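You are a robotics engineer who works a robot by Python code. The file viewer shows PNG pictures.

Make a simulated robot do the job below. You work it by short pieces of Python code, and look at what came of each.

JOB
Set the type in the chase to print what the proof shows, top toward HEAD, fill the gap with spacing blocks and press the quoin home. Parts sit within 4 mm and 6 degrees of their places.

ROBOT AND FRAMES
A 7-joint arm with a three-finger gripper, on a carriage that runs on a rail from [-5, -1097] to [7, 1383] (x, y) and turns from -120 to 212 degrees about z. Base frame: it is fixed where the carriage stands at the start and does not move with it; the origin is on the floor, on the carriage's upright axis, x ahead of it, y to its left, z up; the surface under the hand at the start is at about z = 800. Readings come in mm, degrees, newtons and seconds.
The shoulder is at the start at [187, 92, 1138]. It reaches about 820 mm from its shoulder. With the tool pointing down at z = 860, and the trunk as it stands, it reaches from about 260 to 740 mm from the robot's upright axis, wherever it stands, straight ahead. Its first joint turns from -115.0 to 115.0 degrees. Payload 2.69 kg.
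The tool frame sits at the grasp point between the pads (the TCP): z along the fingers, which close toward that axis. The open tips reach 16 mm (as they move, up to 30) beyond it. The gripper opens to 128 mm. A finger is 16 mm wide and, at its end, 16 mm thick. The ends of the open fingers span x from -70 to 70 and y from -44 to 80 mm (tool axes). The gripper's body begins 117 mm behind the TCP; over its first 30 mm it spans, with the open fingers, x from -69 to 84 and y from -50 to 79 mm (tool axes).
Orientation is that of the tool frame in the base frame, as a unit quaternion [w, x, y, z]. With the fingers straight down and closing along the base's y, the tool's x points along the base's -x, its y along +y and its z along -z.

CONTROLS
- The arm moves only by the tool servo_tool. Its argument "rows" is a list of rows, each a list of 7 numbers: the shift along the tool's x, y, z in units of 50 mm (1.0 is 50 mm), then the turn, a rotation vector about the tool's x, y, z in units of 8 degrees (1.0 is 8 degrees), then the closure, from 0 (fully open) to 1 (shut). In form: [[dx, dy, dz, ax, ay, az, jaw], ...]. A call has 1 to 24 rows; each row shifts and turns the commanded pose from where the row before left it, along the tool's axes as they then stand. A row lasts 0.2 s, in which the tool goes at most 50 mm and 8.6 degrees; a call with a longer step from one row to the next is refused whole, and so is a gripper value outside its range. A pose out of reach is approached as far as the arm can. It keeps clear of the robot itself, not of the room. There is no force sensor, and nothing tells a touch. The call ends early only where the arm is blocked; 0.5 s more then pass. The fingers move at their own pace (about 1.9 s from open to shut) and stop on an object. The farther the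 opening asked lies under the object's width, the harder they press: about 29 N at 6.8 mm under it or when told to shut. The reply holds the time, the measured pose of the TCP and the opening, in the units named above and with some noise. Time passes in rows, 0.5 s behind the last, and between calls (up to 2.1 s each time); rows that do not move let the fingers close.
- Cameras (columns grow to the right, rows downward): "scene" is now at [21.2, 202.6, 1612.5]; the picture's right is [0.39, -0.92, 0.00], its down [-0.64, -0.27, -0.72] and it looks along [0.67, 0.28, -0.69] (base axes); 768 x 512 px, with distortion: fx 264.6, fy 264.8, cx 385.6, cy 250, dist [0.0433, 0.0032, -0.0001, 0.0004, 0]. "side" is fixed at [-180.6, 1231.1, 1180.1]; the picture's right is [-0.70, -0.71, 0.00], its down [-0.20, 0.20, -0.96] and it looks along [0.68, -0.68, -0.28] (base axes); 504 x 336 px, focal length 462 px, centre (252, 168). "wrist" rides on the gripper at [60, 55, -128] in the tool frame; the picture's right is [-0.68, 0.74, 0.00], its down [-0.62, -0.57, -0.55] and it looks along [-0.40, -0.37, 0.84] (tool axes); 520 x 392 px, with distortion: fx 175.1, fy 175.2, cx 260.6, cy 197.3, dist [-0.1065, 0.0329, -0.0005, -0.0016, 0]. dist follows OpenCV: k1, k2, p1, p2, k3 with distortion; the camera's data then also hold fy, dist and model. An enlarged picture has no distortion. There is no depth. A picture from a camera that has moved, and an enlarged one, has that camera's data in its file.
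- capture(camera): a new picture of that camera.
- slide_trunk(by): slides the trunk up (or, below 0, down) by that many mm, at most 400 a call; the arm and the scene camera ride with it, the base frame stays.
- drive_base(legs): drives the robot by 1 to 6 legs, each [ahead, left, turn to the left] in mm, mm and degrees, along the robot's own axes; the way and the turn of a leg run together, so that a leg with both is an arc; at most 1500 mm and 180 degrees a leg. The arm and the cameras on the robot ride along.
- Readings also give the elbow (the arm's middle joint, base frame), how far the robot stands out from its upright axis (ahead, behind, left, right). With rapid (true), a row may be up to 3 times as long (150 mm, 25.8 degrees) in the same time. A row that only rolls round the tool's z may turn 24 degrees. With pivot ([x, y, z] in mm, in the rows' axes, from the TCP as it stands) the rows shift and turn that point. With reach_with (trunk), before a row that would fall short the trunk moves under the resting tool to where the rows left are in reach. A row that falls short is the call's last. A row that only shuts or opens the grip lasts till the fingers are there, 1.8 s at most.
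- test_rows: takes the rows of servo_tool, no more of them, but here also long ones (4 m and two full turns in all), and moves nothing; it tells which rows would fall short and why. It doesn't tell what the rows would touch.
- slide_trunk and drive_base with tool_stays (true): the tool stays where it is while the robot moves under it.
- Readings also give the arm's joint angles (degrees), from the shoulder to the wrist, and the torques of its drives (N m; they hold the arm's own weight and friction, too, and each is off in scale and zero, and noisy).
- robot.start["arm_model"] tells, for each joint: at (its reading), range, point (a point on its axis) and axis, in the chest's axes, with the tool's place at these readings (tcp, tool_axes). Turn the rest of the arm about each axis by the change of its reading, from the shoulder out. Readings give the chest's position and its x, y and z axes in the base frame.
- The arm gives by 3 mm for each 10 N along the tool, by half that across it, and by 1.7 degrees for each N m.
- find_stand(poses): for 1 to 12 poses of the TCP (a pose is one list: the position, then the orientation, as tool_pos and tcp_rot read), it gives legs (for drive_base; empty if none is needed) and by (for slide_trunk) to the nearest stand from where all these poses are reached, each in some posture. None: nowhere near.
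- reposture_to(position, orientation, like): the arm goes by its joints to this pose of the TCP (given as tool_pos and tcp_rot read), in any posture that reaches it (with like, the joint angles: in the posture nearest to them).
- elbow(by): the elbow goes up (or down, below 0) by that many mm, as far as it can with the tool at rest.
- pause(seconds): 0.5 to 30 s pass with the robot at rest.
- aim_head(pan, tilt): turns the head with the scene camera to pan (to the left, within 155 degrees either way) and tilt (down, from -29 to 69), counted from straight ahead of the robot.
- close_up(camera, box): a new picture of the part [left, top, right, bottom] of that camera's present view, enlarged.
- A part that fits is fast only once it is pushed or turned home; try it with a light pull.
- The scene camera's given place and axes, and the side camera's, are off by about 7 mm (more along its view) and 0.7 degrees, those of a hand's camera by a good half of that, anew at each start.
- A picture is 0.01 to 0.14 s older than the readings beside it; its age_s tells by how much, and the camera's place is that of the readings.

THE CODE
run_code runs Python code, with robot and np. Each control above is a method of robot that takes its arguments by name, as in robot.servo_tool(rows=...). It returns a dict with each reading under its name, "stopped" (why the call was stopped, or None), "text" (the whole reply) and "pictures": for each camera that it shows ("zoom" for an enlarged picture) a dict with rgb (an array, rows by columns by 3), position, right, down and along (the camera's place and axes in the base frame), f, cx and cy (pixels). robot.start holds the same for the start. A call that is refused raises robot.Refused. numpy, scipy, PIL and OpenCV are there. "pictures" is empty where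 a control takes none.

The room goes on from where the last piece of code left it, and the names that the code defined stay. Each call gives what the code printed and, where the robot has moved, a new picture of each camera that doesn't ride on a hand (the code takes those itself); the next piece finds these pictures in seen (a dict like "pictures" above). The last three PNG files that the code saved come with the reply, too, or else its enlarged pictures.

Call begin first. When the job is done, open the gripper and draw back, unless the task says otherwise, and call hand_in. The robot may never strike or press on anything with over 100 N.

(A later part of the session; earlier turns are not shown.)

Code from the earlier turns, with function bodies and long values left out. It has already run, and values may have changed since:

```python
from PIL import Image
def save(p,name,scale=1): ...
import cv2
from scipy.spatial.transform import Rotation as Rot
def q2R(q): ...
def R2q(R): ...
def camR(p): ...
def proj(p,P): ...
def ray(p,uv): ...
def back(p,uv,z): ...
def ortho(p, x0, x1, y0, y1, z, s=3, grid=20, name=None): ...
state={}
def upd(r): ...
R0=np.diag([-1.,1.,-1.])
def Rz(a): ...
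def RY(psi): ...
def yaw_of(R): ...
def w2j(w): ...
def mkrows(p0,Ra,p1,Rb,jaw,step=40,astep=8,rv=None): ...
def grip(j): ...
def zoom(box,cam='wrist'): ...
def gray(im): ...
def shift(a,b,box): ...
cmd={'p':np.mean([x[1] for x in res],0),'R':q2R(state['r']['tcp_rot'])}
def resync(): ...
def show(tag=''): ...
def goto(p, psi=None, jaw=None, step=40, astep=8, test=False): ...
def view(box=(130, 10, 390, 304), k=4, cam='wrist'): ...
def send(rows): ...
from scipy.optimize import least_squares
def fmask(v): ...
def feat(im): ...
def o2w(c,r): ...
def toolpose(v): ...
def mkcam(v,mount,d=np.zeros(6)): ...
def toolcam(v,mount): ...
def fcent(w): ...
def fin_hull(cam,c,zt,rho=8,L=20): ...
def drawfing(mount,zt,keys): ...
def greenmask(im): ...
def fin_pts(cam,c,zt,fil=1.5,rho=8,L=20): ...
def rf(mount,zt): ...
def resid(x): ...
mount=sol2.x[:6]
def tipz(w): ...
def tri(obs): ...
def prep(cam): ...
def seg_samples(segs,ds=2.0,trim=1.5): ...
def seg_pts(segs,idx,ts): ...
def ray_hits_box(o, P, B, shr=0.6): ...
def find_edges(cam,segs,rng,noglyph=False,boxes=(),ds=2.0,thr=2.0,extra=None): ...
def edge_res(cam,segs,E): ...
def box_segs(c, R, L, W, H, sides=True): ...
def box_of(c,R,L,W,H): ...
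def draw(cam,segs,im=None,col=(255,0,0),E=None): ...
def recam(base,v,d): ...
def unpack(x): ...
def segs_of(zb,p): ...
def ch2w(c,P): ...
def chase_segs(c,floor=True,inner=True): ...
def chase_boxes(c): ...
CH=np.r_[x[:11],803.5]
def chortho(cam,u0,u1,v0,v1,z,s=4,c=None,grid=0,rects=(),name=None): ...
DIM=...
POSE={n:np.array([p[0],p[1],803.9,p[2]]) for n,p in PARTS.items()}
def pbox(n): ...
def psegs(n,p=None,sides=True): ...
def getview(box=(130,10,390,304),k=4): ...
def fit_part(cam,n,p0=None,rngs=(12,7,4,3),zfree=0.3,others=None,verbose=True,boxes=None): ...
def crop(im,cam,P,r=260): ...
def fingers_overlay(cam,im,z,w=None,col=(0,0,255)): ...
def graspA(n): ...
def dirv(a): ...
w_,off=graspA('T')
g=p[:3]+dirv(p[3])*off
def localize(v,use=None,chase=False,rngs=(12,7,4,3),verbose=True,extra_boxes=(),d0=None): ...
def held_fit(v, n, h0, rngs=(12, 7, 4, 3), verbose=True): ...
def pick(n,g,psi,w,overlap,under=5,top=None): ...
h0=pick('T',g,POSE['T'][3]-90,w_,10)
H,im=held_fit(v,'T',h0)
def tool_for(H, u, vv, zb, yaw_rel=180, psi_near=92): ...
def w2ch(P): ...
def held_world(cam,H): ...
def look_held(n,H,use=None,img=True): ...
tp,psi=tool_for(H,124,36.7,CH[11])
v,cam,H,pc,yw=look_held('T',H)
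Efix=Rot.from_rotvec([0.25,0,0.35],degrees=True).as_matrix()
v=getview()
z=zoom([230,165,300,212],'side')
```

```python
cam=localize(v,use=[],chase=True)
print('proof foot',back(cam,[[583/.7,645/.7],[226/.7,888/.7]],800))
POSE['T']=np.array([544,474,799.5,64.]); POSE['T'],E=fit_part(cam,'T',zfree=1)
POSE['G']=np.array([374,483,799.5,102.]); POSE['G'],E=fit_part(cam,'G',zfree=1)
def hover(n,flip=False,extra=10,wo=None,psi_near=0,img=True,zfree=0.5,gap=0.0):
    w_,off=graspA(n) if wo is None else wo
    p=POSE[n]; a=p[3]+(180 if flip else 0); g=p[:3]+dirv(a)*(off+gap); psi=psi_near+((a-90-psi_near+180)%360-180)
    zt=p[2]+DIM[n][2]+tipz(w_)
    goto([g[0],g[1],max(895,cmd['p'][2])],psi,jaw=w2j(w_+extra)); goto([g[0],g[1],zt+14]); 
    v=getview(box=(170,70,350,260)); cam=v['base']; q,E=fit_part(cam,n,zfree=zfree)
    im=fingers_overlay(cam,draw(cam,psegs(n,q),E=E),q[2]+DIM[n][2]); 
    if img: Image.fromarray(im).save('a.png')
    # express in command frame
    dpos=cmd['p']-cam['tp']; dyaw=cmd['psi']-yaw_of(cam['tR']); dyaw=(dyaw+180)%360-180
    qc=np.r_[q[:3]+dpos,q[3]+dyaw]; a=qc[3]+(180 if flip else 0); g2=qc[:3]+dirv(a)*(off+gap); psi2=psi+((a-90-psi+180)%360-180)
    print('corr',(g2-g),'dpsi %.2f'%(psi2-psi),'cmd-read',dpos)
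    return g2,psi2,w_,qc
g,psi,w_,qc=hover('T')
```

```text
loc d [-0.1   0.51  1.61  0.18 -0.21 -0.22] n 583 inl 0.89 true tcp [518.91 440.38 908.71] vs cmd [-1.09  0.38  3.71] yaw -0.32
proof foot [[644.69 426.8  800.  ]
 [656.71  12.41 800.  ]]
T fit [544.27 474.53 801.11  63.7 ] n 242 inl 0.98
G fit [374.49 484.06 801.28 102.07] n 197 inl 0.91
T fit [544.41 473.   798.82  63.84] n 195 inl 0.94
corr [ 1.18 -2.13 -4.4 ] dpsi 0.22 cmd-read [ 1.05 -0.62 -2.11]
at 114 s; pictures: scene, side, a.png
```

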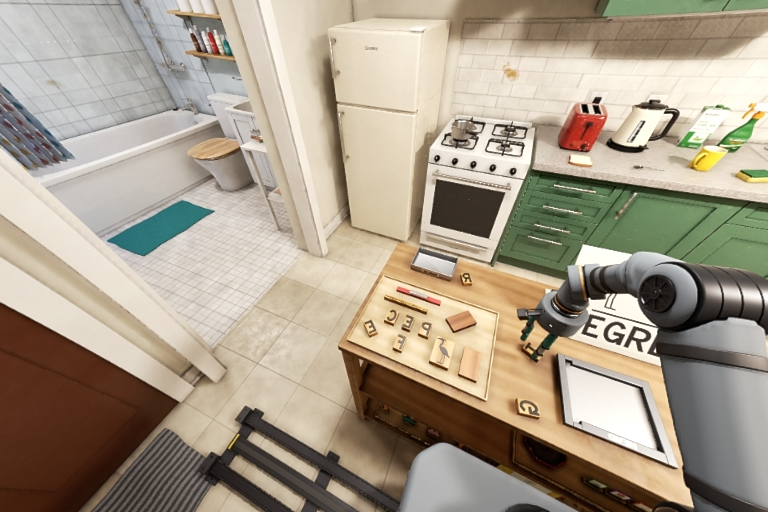

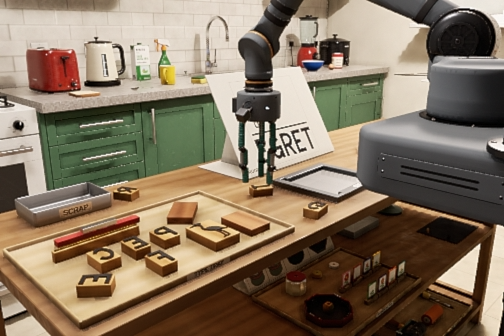

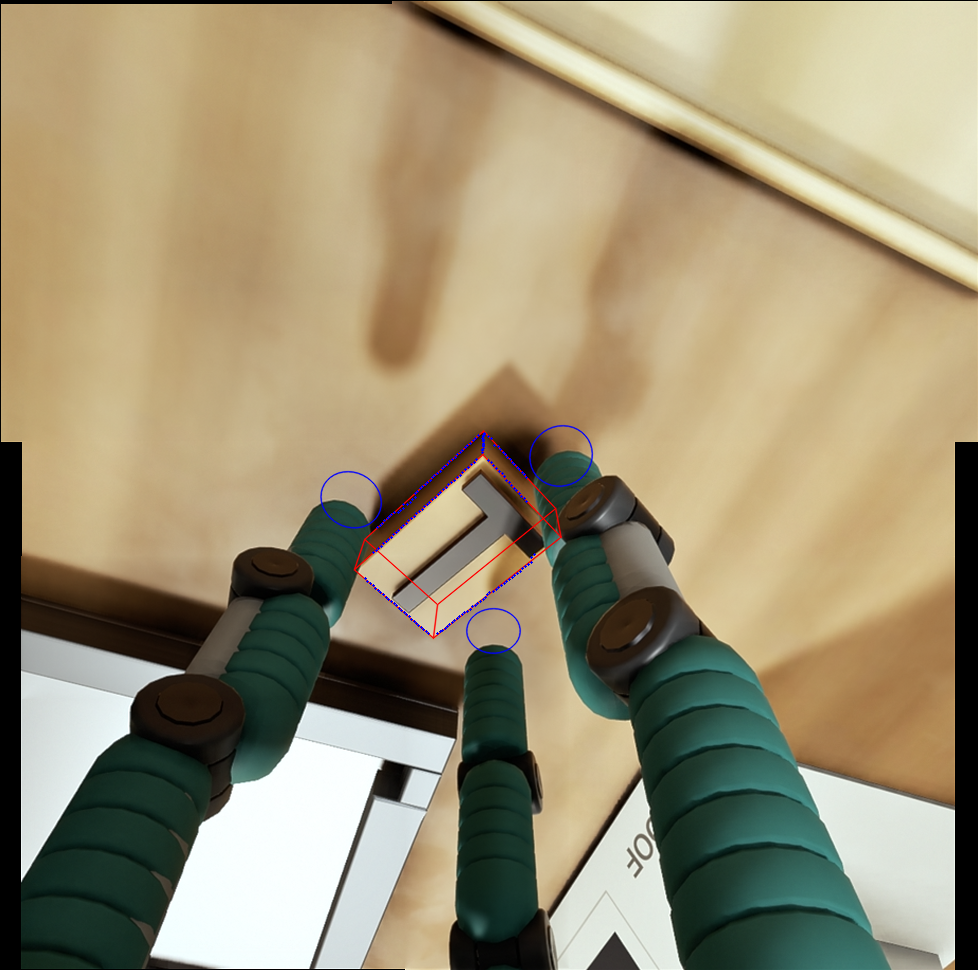

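```python
def test_hold(n,g,psi,w_,qc,overlap,under,secs=(0,3,3,6)):
    z=qc[2]+DIM[n][2]-overlap+tipz(w_)
    goto([g[0],g[1],z+6],psi,step=10); goto([g[0],g[1],z],psi,step=6); show('down')
    ims=[zoom([238,172,283,202],'side')['rgb']]
    grip(w2j(w_-under)); send([[0,0,0,0,0,0,state['jaw']]]*2); show('gripped')
    ims.append(zoom([238,172,283,202],'side')['rgb'])
    h0=(cmd['R'].T@(qc[:3]-cmd['p']),cmd['R'].T@Rz(qc[3]))
    goto([g[0],g[1],z+4],psi,step=4)
    for s in secs:
        if s: upd(robot.pause(seconds=s))
        v=getview(box=(205,130,315,215)); print(state['r']['t'],state['w'],end=' '); H,im=held_fit(v,n,h0); ims.append(zoom([238,172,283,202],'side')['rgb'])
    Image.fromarray(np.vstack([np.hstack(ims[:3]),np.hstack(ims[3:6])])).save('b.png'); Image.fromarray(im).save('a.png')
    return h0,z
h0,z=test_hold('T',g,psi,w_,qc,10,5)
```

```text
down p [547.5 477.4 838.3] err [-0.3  0.3  2.4] yaw -26.3 tilt 0.1 w 49.0 J [59.7, -70.9, 55.8, 91.2, -10.0, 38.2, 28.2]
gripped p [547.5 477.5 838.2] err [-0.3  0.4  2.3] yaw -26.3 tilt 0.1 w 37.8 J [59.7, -70.9, 55.8, 91.2, -10.0, 38.2, 28.2]
117.9 37.8 held T dx [ 0.31 -0.13 -0.14 -0.07  0.21 -0.8 ] c [ 0.31 -5.42 39.05] n 170 inl 0.93
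120.9 37.8 held T dx [ 0.31 -0.13 -0.15 -0.1   0.2  -0.79] c [ 0.31 -5.42 39.04] n 170 inl 0.94
123.9 37.8 held T dx [ 0.32 -0.13 -0.17 -0.1   0.21 -0.79] c [ 0.32 -5.42 39.02] n 170 inl 0.94
129.9 37.5 held T dx [ 0.31 -0.16 -0.15 -0.08  0.17 -0.8 ] c [ 0.31 -5.45 39.04] n 166 inl 0.94
at 130 s; pictures: scene, side, b.png, a.png
```

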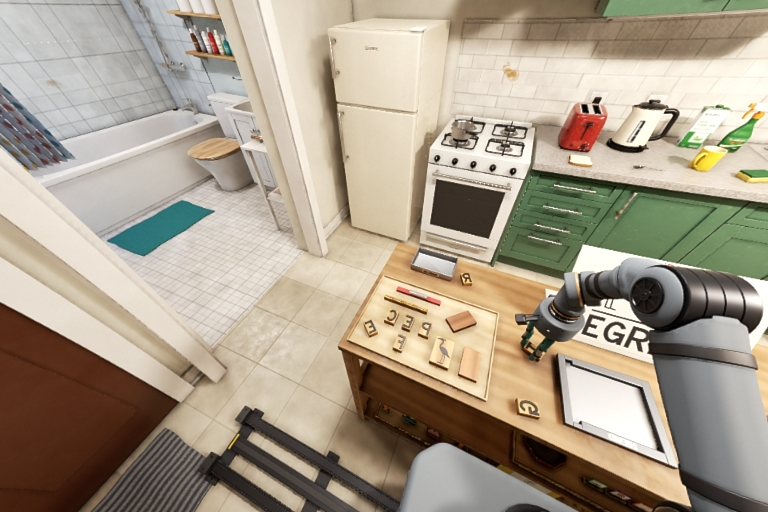

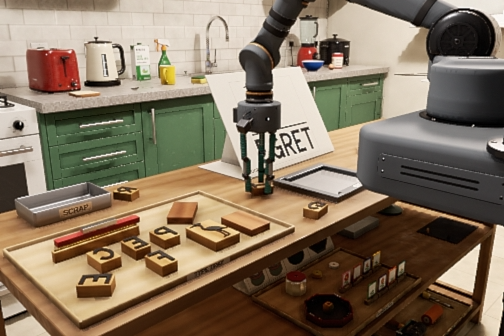

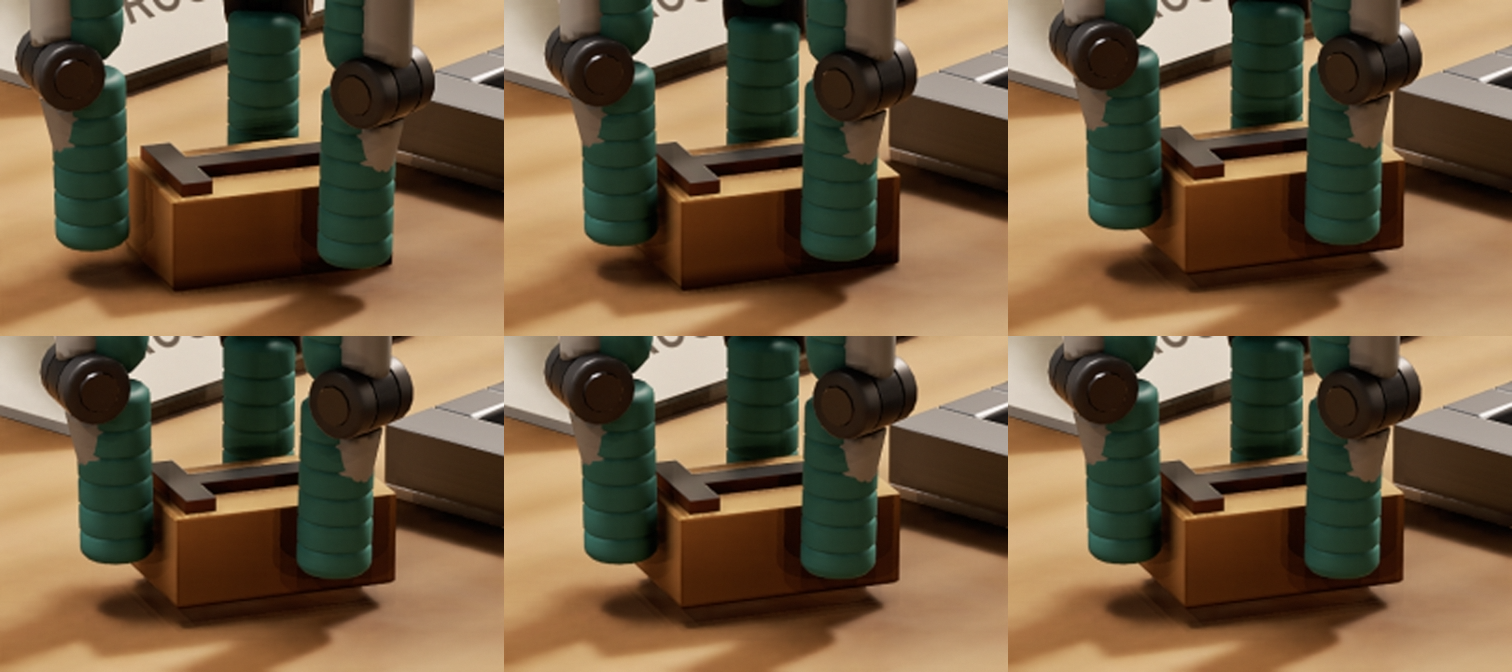

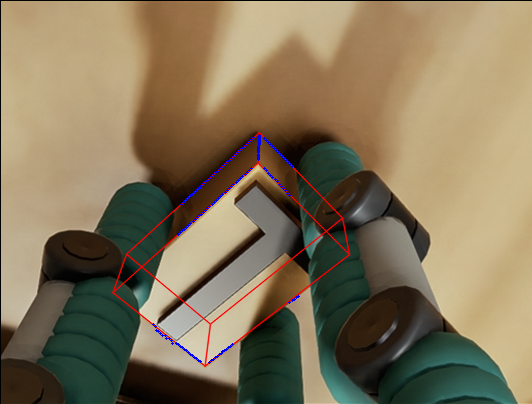

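```python
state['held']='T'
def chk(n,h0,tag=''):
    v=getview(box=(205,130,315,215)); print(tag,'t',state['r']['t'],'w',state['w'],end=' '); return held_fit(v,n,h0)
p0=np.array([g[0],g[1],z+11]); goto(p0,psi,step=5); chk('T',h0,'up')
goto(p0+[-60,10,0],psi); goto(p0+[0,20,0],psi); chk('T',h0,'shift')
goto(p0+[-40,20,0],psi+60); chk('T',h0,'turn')
goto(p0+[-40,20,0],psi+118); H,im=chk('T',h0,'turn'); show(); Image.fromarray(im).save('a.png')
```

```text
up t 130.6 w 37.5 held T dx [ 0.41 -0.09 -0.41 -0.08  0.2  -0.76] c [ 0.41 -5.38 38.78] n 165 inl 0.94
shift t 132.4 w 37.5 held T dx [ 0.34 -0.21 -0.2   0.14  0.3  -0.71] c [ 0.34 -5.49 38.99] n 166 inl 0.95
turn t 134.6 w 37.5 held T dx [ 0.67  0.33 -2.   -0.25  0.17 -1.33] c [ 0.67 -4.96 37.19] n 165 inl 0.99
turn t 136.6 w 37.5 held T dx [ 0.35 -0.33 -0.41  0.04 -0.09 -0.59] c [ 0.35 -5.61 38.78] n 166 inl 0.99
 p [508.5 496.9 848.3] err [ 0.7 -0.2  1.4] yaw 91.8 tilt 0.3 w 37.5 J [64.8, -80.8, 53.4, 98.4, -8.8, 32.5, -83.2]
at 137 s; pictures: scene, side, a.png
```

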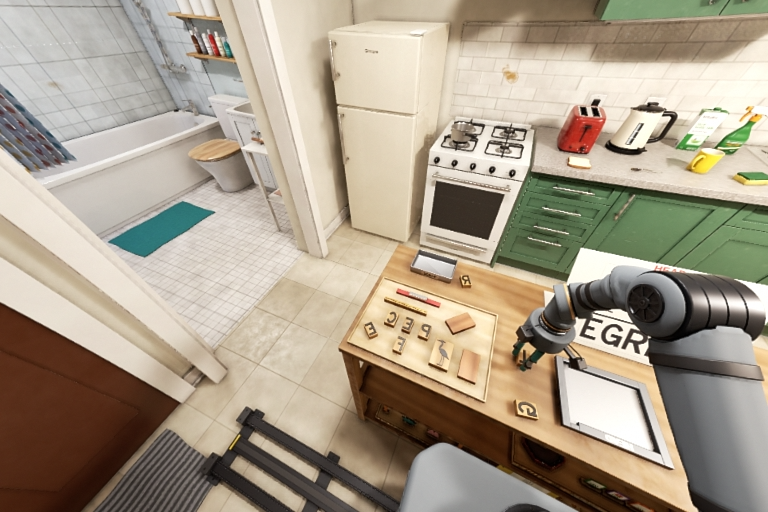

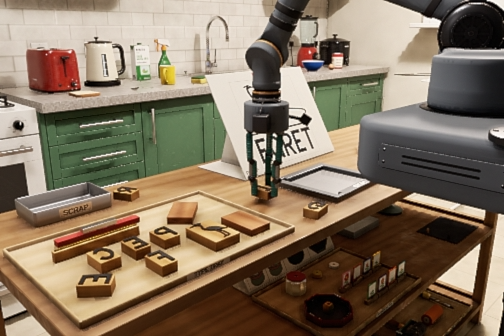

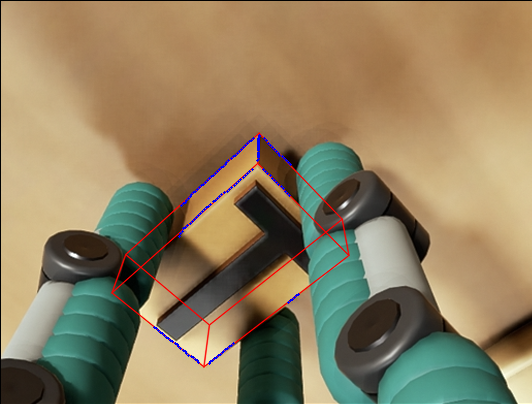

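```python
def carry(p,psi=None,step=18,astep=5,seg=150):
    p=np.asarray(p,float); p0=cmd['p'].copy(); s0=cmd['psi']; psi=s0 if psi is None else psi; w0=state['w']
    n=max(1,int(np.ceil(max(np.linalg.norm(p-p0)/seg,abs(psi-s0)/45))))
    for i in range(1,n+1):
        goto(p0+(p-p0)*i/n,s0+(psi-s0)*i/n,step=step,astep=astep)
        if state['w']<w0-1.8: show('LOST?'); raise RuntimeError('opening fell from %.1f to %.1f'%(w0,state['w']))
H=(np.array([0.33,-5.45,39.0]),H[1])
tp,psi=tool_for(H,124,36.7,CH[11])
carry([508,497,870]); carry([tp[0],tp[1],870],psi); carry(tp+[0,0,20]); show()
v,cam,H2,pc,yw=look_held('T',H)
```

```text
p [522.4 241.  860.1] err [-0.6 -0.1  0.8] yaw 91.9 tilt 0.1 w 37.5 J [77.8, -60.0, 62.3, 78.3, -12.0, 45.7, -121.4]
held T dx [-0.51  0.57 -0.11 -1.15 -1.   -1.15] c [-0.18 -4.88 38.89] n 75 inl 0.99
loc d [ 0.7   0.1   1.11 -0.1   0.62 -0.02] n 502 inl 0.88 true tcp [522.72 241.91 860.48] vs cmd [-0.32  0.83  1.18] yaw 91.95
part in chase [122.78  38.   821.54] yaw 181.10 tilt 1.95
at 142 s; pictures: scene, side, a.png
```

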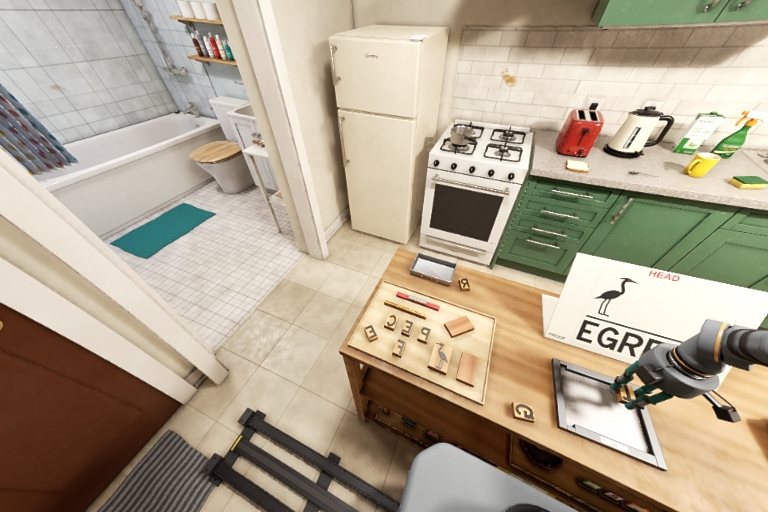

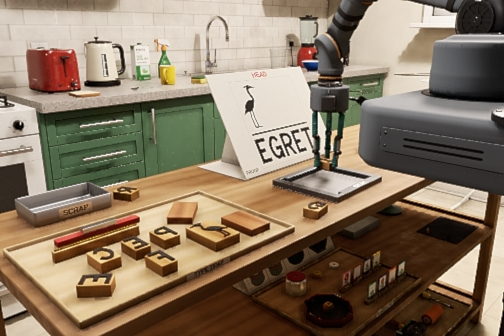

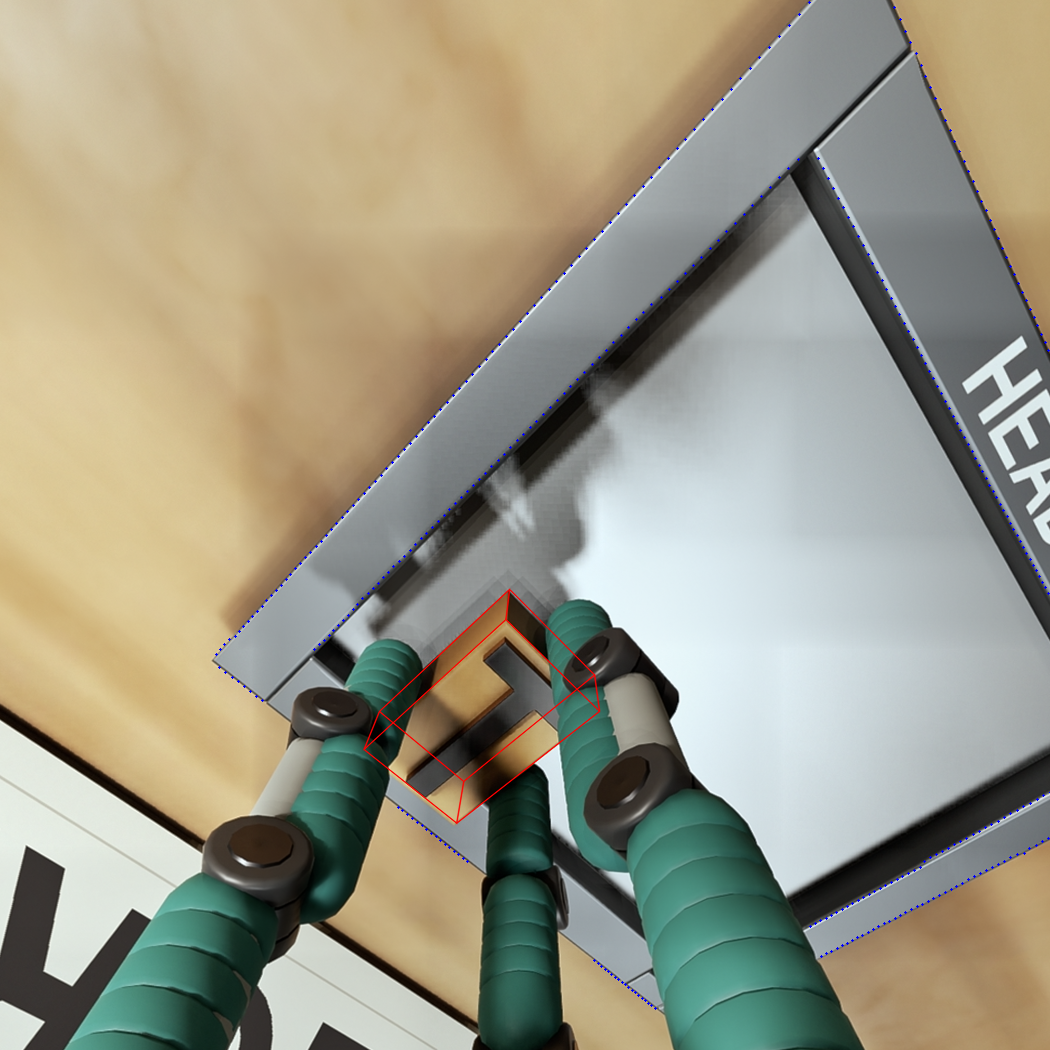

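```python
def set_glyph(cam,parts):
    # parts: list of (bottom centre,R,name) in the cam's frame; keep the 'glyph' mask only over their faces
    if 'glyph0' not in cam: cam['glyph0']=cam['glyph']
    m=np.zeros_like(cam['glyph0'])
    for c,R,n in parts:
        if n.startswith('sp') or n in('quoin','rule'): continue
        L,W,Hh=DIM[n]; P=np.array([[a*(L/2-1.8),b*(W/2-1.8),z] for a in(-1,1) for b in(-1,1) for z in(Hh,Hh+3.3)])@R.T+c
        if ((P-cam['position'])@cam['along']).min()<20: continue
        cv2.fillConvexPoly(m,cv2.convexHull(np.clip(proj(cam,P),-5000,5000).astype(np.int32)),1)
    cam['glyph']=cam['glyph0']&cv2.dilate(m,np.ones((3,3),np.uint8)); return cam
_fe=find_edges
def find_edges(cam,segs,rng,noglyph=False,boxes=(),**kw):
    if noglyph:
        cam=dict(prep(cam)); parts=[]
        for c,R,h in boxes:
            if abs(h[2]*2-19.4)<0.3 and h[1]>10:
                DIM['_']=tuple(2*h); parts.append((c-R@np.array([0,0,h[2]]),R,'_'))
        set_glyph(cam,parts)
    return _fe(cam,segs,rng,noglyph=noglyph,boxes=boxes,**kw)
H2,im=held_fit(v,'T',H,rngs=(5,3,3))
def chpose(n): p=POSE[n]; return np.r_[w2ch(p[:3]),(p[3]-CH[2])%360]
def report():
    for n in POSE:
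        if POSE[n][1]<400 and POSE[n][0]>395:
            q=chpose(n); print('  ',n,'u %.2f v %.2f z %.2f yaw %.2f'%tuple(q))
def move_ch(du=0,dv=0,dz=0,dpsi=0,step=6): return goto(cmd['p']+Rz(CH[2])@np.array([du,dv,dz],float),cmd['psi']+dpsi,step=step)
move_ch(1,-0.5,-10); move_ch(0,0,801.5-811.5,step=4); show()
grip(w2j(w_+4)); show('released')
state['held']=None; POSE['T']=np.r_[ch2w(CH,[123.8,37.5,801]),CH[2]+181]
move_ch(0,0,16,step=6); goto(cmd['p']+[-20,30,25],jaw=w2j(60))
v=getview(); cam=localize(v,use=[],chase=True); POSE['T'],E=fit_part(cam,'T',zfree=2); report()
Image.fromarray(draw(cam,psegs('T'),E=E)[300:1100,150:950]).save('a.png')
```

```text
held T dx [ 0.02  0.01 -1.08  0.35 -0.62 -0.22] c [ 0.35 -5.44 37.92] n 127 inl 0.98
 p [524.3 240.6 840.3] err [ 0.2 -0.   1. ] yaw 91.9 tilt 0.1 w 37.5 J [77.1, -59.1, 65.3, 76.9, -11.4, 43.7, -121.0]
released p [524.5 240.7 840.3] err [0.4 0.1 1. ] yaw 91.9 tilt 0.1 w 43.7 J [77.1, -59.1, 65.3, 76.9, -11.4, 43.7, -121.0]
loc d [ 0.15 -0.43  1.38 -0.11  0.19 -0.17] n 551 inl 0.95 true tcp [503.55 270.57 881.87] vs cmd [-0.51 -0.06  1.57] yaw 91.84
T fit [529.19 240.44 802.4  182.9 ] n 224 inl 0.98
   T u 124.67 v 36.16 z 802.40 yaw 180.30
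at 147 s; pictures: scene, side, a.png
```

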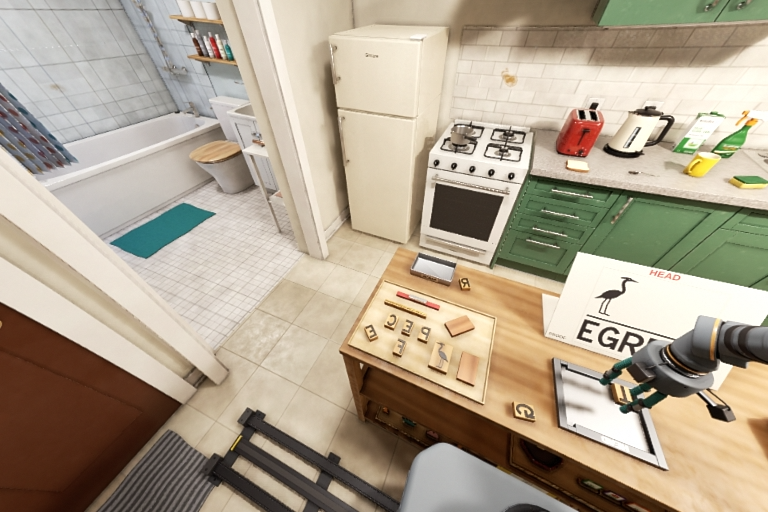

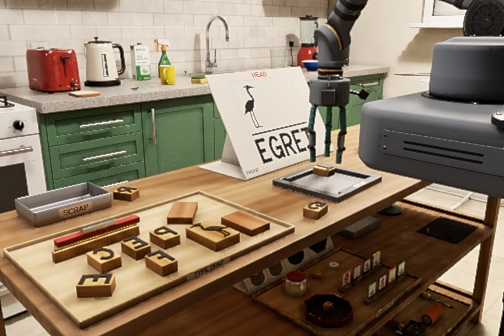

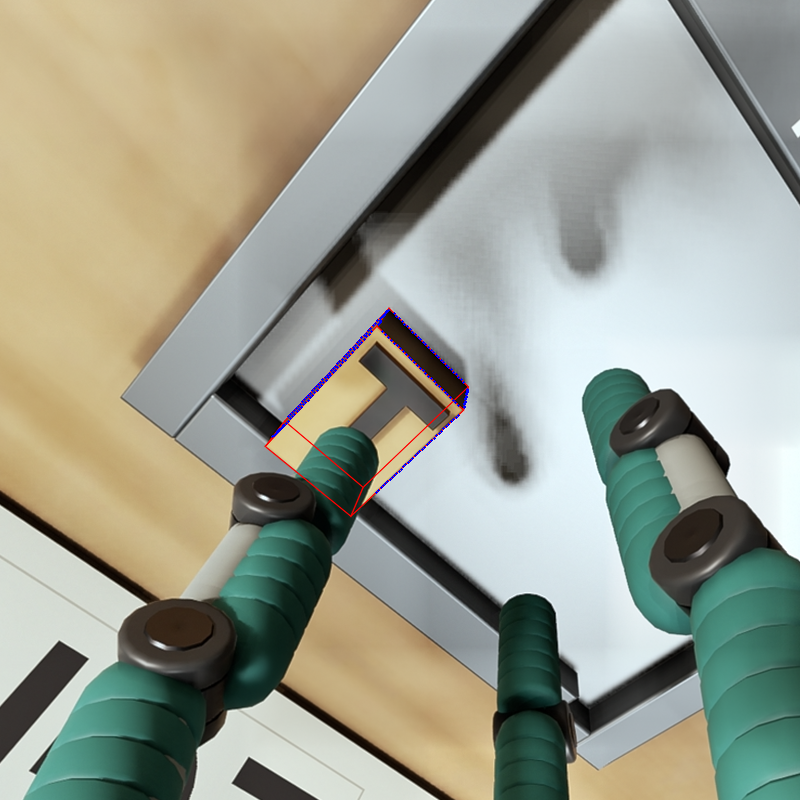

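```python
CH[11]=802.0; POSE['T'][2]=802.0
def inch(): return [n for n in POSE if POSE[n][1]<400 and POSE[n][0]>395 and n!=state.get('held')]
def push(dirdeg,start,dist,tip,w=15,lead_gap=4,psi_near=30,img=True,look=True,safe=835,step=4):
    # dirdeg: push direction in chase frame; start=(u,v) point on the face to be pushed; two fingers lead
    d=dirv(dirdeg); lead=(w/2+8)/2+8; psi=CH[2]+dirdeg+180-90; psi=psi_near+((psi-psi_near+180)%360-180)
    s=np.array([start[0],start[1],0.])-d*(lead+lead_gap)
    zs=safe+tipz(w)
    if cmd['p'][2]<zs: goto([cmd['p'][0],cmd['p'][1],zs],step=15)
    goto(ch2w(CH,s+[0,0,cmd['p'][2]]),psi,jaw=w2j(w),step=30); goto(ch2w(CH,s+[0,0,zs-3]),psi,step=20)
    off=np.zeros(3); dpsi=0
    if look:
        v=getview(); cam=localize(v,use=[],chase=True,verbose=False); off=cam['tp']-cmd['p']; dpsi=(yaw_of(cam['tR'])-cmd['psi']+180)%360-180
        print('tool off',off,'dpsi %.2f'%dpsi)
    P=lambda q,z: ch2w(CH,q+[0,0,z+tipz(w)])-off
    goto(P(s,safe-5),psi-dpsi,step=10); goto(P(s,tip),step=6)
    goto(P(s+d*(lead_gap+dist),tip),step=step); show('pushed')
    goto(P(s+d*(lead_gap+dist-2),tip),step=4); goto(P(s+d*(lead_gap+dist-2),safe+5),step=10)
def survey(names=None,at=None,psi=None,w=128,img=True,zfree=0.3,rngs=(12,7,4,3),box=(130,10,390,304)):
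    if at is not None:
        if cmd['p'][2]<880: goto([cmd['p'][0],cmd['p'][1],880],step=20)
        goto(ch2w(CH,at),psi,jaw=w2j(w)); send([[0,0,0,0,0,0,state['jaw']]])
    v=getview(box=box); cam=localize(v,use=[],chase=True); im=cam['rgb'].copy(); names=inch() if names is None else names
    for n in names:
        POSE[n][2]=CH[11]; POSE[n],E=fit_part(cam,n,zfree=zfree,rngs=rngs,verbose=False); draw(cam,psegs(n,sides=False),im,E=E); print('  ',n,'u %.2f v %.2f z %.2f yaw %.2f'%tuple(chpose(n)),'n',len(E[0]))
    if img:
        u=proj(cam,chase_segs(CH,False).reshape(-1,3)); a=np.maximum(u.min(0)-10,0).astype(int); b=(u.max(0)+10).astype(int)
        Image.fromarray(im[a[1]:b[1],a[0]:b[0]]).save('a.png')
    return cam
def setch(n,u=None,v=None,yaw=None):
    q=chpose(n); POSE[n]=np.r_[ch2w(CH,[q[0] if u is None else u,q[1] if v is None else v,CH[11]]),CH[2]+(q[3] if yaw is None else yaw)]
push(-90,(124.7,52.2),19.8,808)
setch('T',v=16.7)
cam=survey(at=(120,30,900),psi=2.6)
```

```text
tool off [-0.16  1.35 -0.02] dpsi -0.26
pushed p [528.4 252.3 837.7] err [-0.4  1.2  1.1] yaw 2.9 tilt 0.0 w 14.5 J [77.5, -61.0, 66.6, 75.3, -11.3, 44.5, -30.8]
loc d [-0.09 -1.33 -0.56  0.4   0.09 -0.18] n 487 inl 0.93 true tcp [523.74 232.14 900.31] vs cmd [-1.06 -1.93  0.31] yaw 2.43
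   T u 124.68 v 17.94 z 803.22 yaw 180.11 n 185
at 158 s; pictures: scene, side, a.png
```

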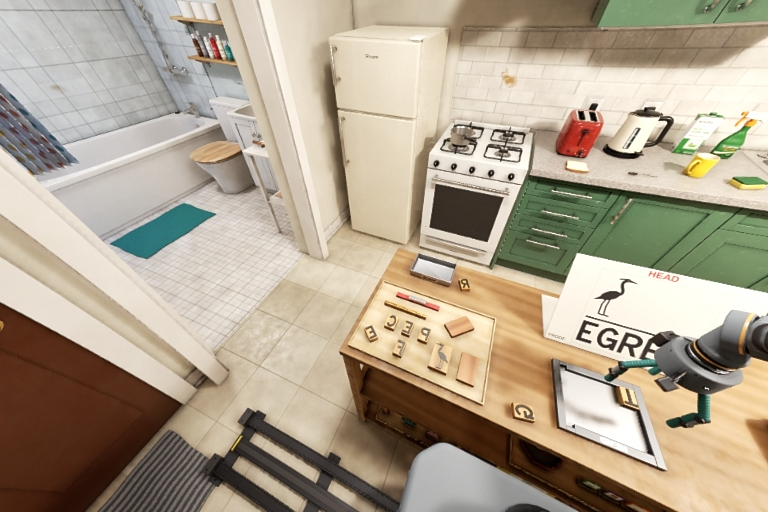

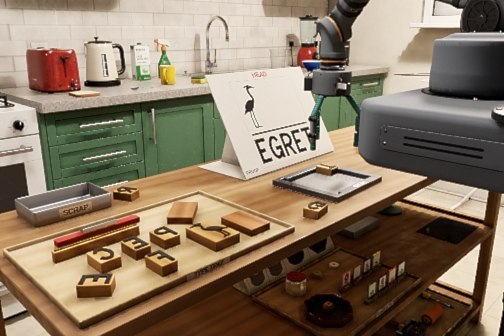

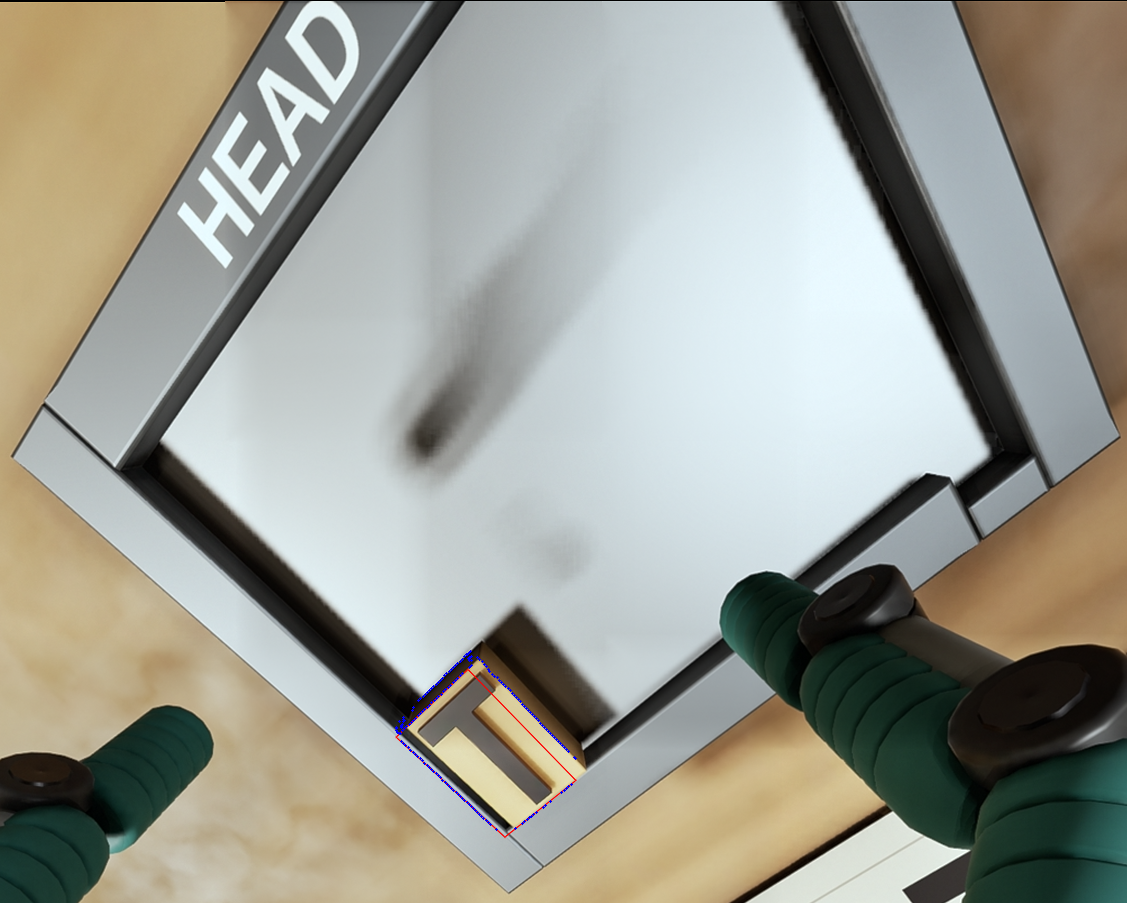

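```python
def gradmag(cam):
    if 'gm' not in cam:
        lab=cam['lab']; cam['gx']=np.stack([cv2.Sobel(lab[...,c],cv2.CV_32F,1,0,ksize=3)/8 for c in range(3)],-1); cam['gy']=np.stack([cv2.Sobel(lab[...,c],cv2.CV_32F,0,1,ksize=3)/8 for c in range(3)],-1); cam['gm']=1
    return cam
def coarse(cam,n,p0,boxes,span=6,yaws=(-2,-1,0,1,2),st=0.4):
    gradmag(cam); best=(-1,None); H_,W_=cam['occ'].shape
    g=np.arange(-span,span+.01,st); OX,OY=np.meshgrid(g,g); off=np.c_[OX.ravel(),OY.ravel(),np.zeros(OX.size)]
    for dy in yaws:
        p=p0+[0,0,0,dy]; S_=psegs(n,p); idx,ts=seg_samples(S_,2.5); P=seg_pts(S_,idx,ts); ok=np.ones(len(P),bool)
        for B in boxes+[box_of(p[:3],Rz(p[3]),*DIM[n])]: ok&=~ray_hits_box(cam['position'],P,B)
        t=proj(cam,seg_pts(S_,idx,ts+1e-3))-proj(cam,P); t/=np.linalg.norm(t,axis=1)[:,None]; nn=np.c_[-t[:,1],t[:,0]][ok]; P=P[ok]
        uv=proj(cam,P[None]+off[:,None]); X=np.clip(uv[...,0].astype(int),0,W_-1); Y=np.clip(uv[...,1].astype(int),0,H_-1)
        gg=np.linalg.norm(cam['gx'][Y,X]*nn[None,:,0,None]+cam['gy'][Y,X]*nn[None,:,1,None],axis=-1)
        # an edge of the part has wood colour on at least one side
        wood=np.maximum(*[cam['lab'][np.clip((uv[...,1]+s*2.5*nn[:,1]).astype(int),0,H_-1),np.clip((uv[...,0]+s*2.5*nn[:,0]).astype(int),0,W_-1),2] for s in(-1,1)])-192
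        sc=(np.minimum(gg,8)*np.clip(wood/20,0,1)*(cam['occ'][Y,X]==0)).sum(1); i=sc.argmax()
        if sc[i]>best[0]: best=(sc[i],p+[*off[i],0])
    return best[1]
def survey(names=None,at=None,psi=None,w=128,img=True,zfree=0.1,span=6,box=(130,10,390,304),yaws=(-2,-1,0,1,2)):
    if at is not None:
        if cmd['p'][2]<880: goto([cmd['p'][0],cmd['p'][1],880],step=20)
        goto(ch2w(CH,at),psi,jaw=w2j(w)); send([[0,0,0,0,0,0,state['jaw']]])
    v=getview(box=box); cam=localize(v,use=[],chase=True); im=cam['rgb'].copy(); names=inch() if names is None else names
    for n in names:
        POSE[n][2]=CH[11]; boxes=[pbox(m) for m in POSE if m!=n and m!=state.get('held')]+chase_boxes(CH)
        p=coarse(cam,n,POSE[n],boxes,span,yaws)
        POSE[n],E=fit_part(cam,n,p,zfree=zfree,rngs=(3,2.5),verbose=False); draw(cam,psegs(n,sides=False),im,E=E); print('  ',n,'u %.2f v %.2f z %.2f yaw %.2f'%tuple(chpose(n)),'n',len(E[0]))
    if img:
        u=proj(cam,chase_segs(CH,False).reshape(-1,3)); a=np.maximum(u.min(0)-10,0).astype(int); b=(u.max(0)+10).astype(int)
        Image.fromarray(im[a[1]:b[1],a[0]:b[0]]).save('a.png')
    return cam
cam=survey(img=False)
cam=survey(at=(150,-30,880),psi=2.6,img=False)
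Image.fromarray(np.hstack([chortho(cam,85,165,-10,60,821.4,s=8,grid=10),chortho(cam,85,165,-10,60,814.2,s=8,grid=10)])).save('a.png')
```

```text
loc d [-0.1  -1.3  -0.54  0.38  0.09 -0.18] n 477 inl 0.96 true tcp [523.74 232.17 900.33] vs cmd [-1.07 -1.9   0.33] yaw 2.43
   T u 124.59 v 22.78 z 803.52 yaw 180.14 n 230
loc d [-4.82 -2.28  0.67  2.26 -2.89  0.48] n 320 inl 0.93 true tcp [550.9  171.74 881.27] vs cmd [-6.6  -3.75  1.27] yaw 3.07
   T u 123.56 v 21.98 z 803.07 yaw 180.73 n 178
at 159 s; pictures: scene, side, a.png
```

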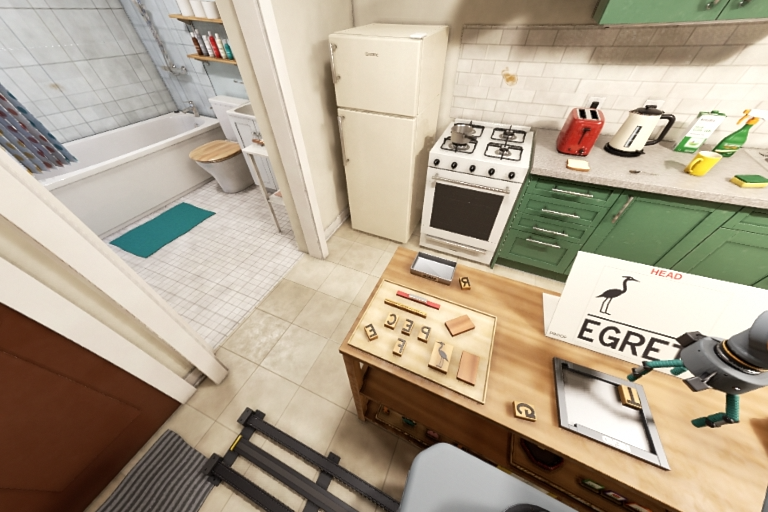

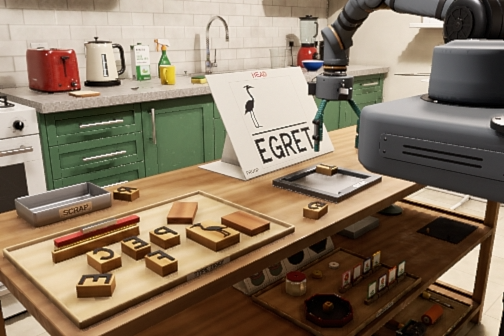

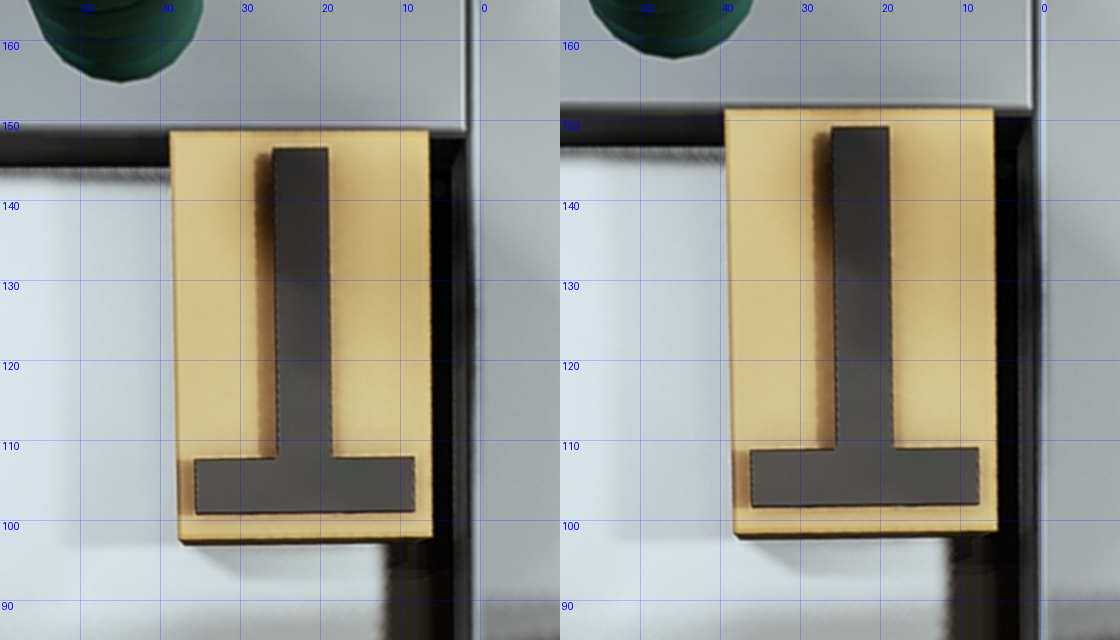

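```python
def localize(v,use=None,chase=False,rngs=(12,7,4,3),verbose=True,extra_boxes=(),d0=None):
    use=[n for n in POSE if n!=state.get('held')] if use is None else use
    segs=[psegs(n) for n in use]; boxes=[pbox(n) for n in POSE if n!=state.get('held')]+chase_boxes(CH)+list(extra_boxes)
    d=np.zeros(6) if d0 is None else d0.copy(); SG=chase_segs(CH,False)
    for it,rng in enumerate(rngs):
        cam=recam(v['base'],v,d); EE=[(s,find_edges(cam,s,rng,noglyph=True,boxes=boxes,ds=2)) for s in segs]
        if chase: EE.append((SG,find_edges(cam,SG,rng,boxes=boxes,ds=2)))
        EE=[e for e in EE if len(e[1][0])]
        def f(d):
            c=mkcam(v,mount,d); r=np.concatenate([edge_res(c,s,E) for s,E in EE]); fs=max(1,rng/4)
            r=np.sign(r)*fs*np.sqrt(np.log1p((r/fs)**2))
            return np.r_[r,d/[1,1,1,.3,.3,.6]*(4 if it else 10)]
        s=least_squares(f,d,diff_step=None,x_scale=[1,1,1,.3,.3,.3],method='lm'); d=s.x
    cam=recam(v['base'],v,d); cam['EE']=EE; cam['d']=d
    if verbose: print('loc d',d,'n',len(s.fun),'inl %.2f'%np.mean(np.abs(s.fun)<1.1),'tcp',w2ch(cam['tp']),'vs cmd',cam['tp']-v['cp'],'yaw %.2f'%yaw_of(cam['tR']))
    return cam
setch('T',u=124.6,v=22.4,yaw=180.2)
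wq=15; lead=15.75
goto(ch2w(CH,[124.7,38.4+lead+3,875]),2.6,jaw=w2j(wq)); goto(ch2w(CH,[124.7,38.4+lead+3,808+tipz(wq)]),step=8); show()
ims=[]
for k in range(4):
    if k: move_ch(dv=-3,step=3)
    v=getview(); cam=localize(v,use=[],chase=True); print('read',w2ch(state['p']),'w',state['w'],state['r']['joint torques'])
    ims.append(crop(fingers_overlay(cam,cam['rgb'].copy(),808),cam,ch2w(CH,[124.7,35,815]),200))
    POSE['T'],E=fit_part(cam,'T',coarse(cam,'T',POSE['T'],chase_boxes(CH)),zfree=0.1,rngs=(3,2.5),verbose=False); report()
Image.fromarray(np.hstack(ims)).save('a.png')
```

```text
p [529.5 260.9 836.6] err [ 1.2 -0.5 -0. ] yaw 2.5 tilt 0.1 w 15.4 J [79.1, -64.0, 63.3, 76.2, -12.2, 46.9, -29.6]
loc d [-0.22  0.34 -0.74  0.25  0.01 -0.09] n 379 inl 0.74 tcp [124.66  56.14 836.35] vs cmd [ 0.   -1.01 -0.25] yaw 2.46
read [125.91  56.59 836.6 ] w 15.4 [0.31, -0.32, -25.2, -4.08, 0.12, -0.09, -0.05]
   T u 124.54 v 22.57 z 802.00 yaw 180.64
loc d [ 0.07  0.46 -0.76  0.25 -0.04 -0.07] n 367 inl 0.72 tcp [124.16  53.08 836.52] vs cmd [-0.49 -1.09 -0.08] yaw 2.43
read [125.03  52.73 837.5 ] w 15.4 [-0.02, -0.07, -24.57, -4.16, -0.02, -0.02, -0.03]
   T u 124.41 v 21.68 z 802.00 yaw 181.29
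loc d [-0.59  0.17 -0.79  0.22 -0.01 -0.05] n 362 inl 0.73 tcp [123.68  50.15 836.74] vs cmd [-0.98 -1.05  0.14] yaw 2.42
read [124.51  50.15 838.6 ] w 15.4 [-0.41, 0.19, -24.3, -4.25, -0.07, 0.05, -0.06]
   T u 121.75 v 19.12 z 801.99 yaw 177.66
loc d [-0.26 -0.45  0.03  0.19 -0.01 -0.12] n 358 inl 0.77 tcp [124.27  48.4  836.84] vs cmd [-0.45  0.23  0.24] yaw 2.48
read [125.26  49.01 837.3 ] w 15.4 [0.83, 0.48, -24.9, -4.0, -0.22, -0.13, -0.05]
   T u 124.74 v 17.17 z 801.99 yaw 180.01
at 163 s; pictures: scene, side, a.png
```

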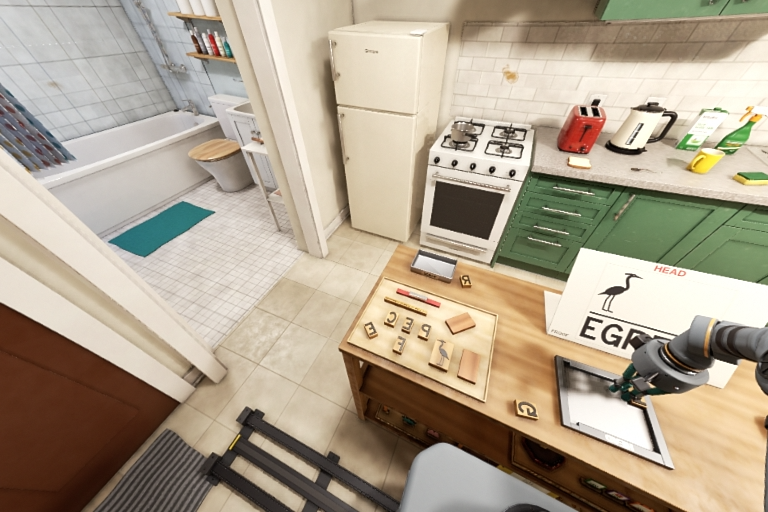

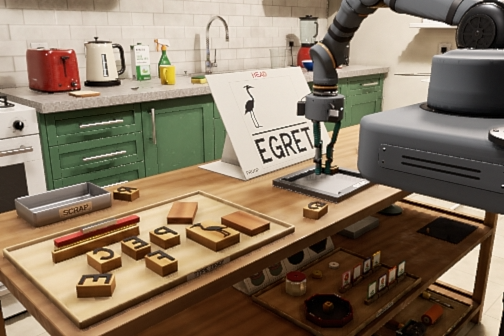

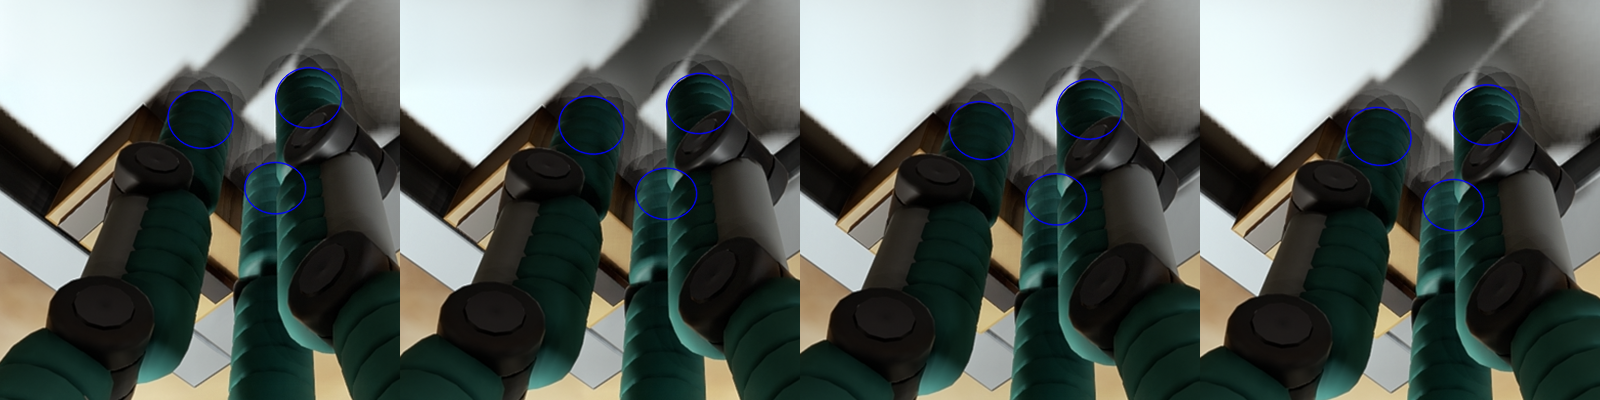

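```python
move_ch(dv=3,step=1.5); move_ch(dv=5,step=3); move_ch(dz=30,step=10)
setch('T',u=124.7,v=16.7,yaw=180)
cam=survey(at=(110,40,900),psi=2.6)
```

```text
loc d [-0.01 -0.51 -0.45  0.16  0.1  -0.11] n 531 inl 0.94 tcp [109.84  38.33 901.58] vs cmd [-0.08 -1.68  1.58] yaw 2.46
   T u 124.61 v 17.45 z 803.21 yaw 179.96 n 256
at 169 s; pictures: scene, side, a.png
```

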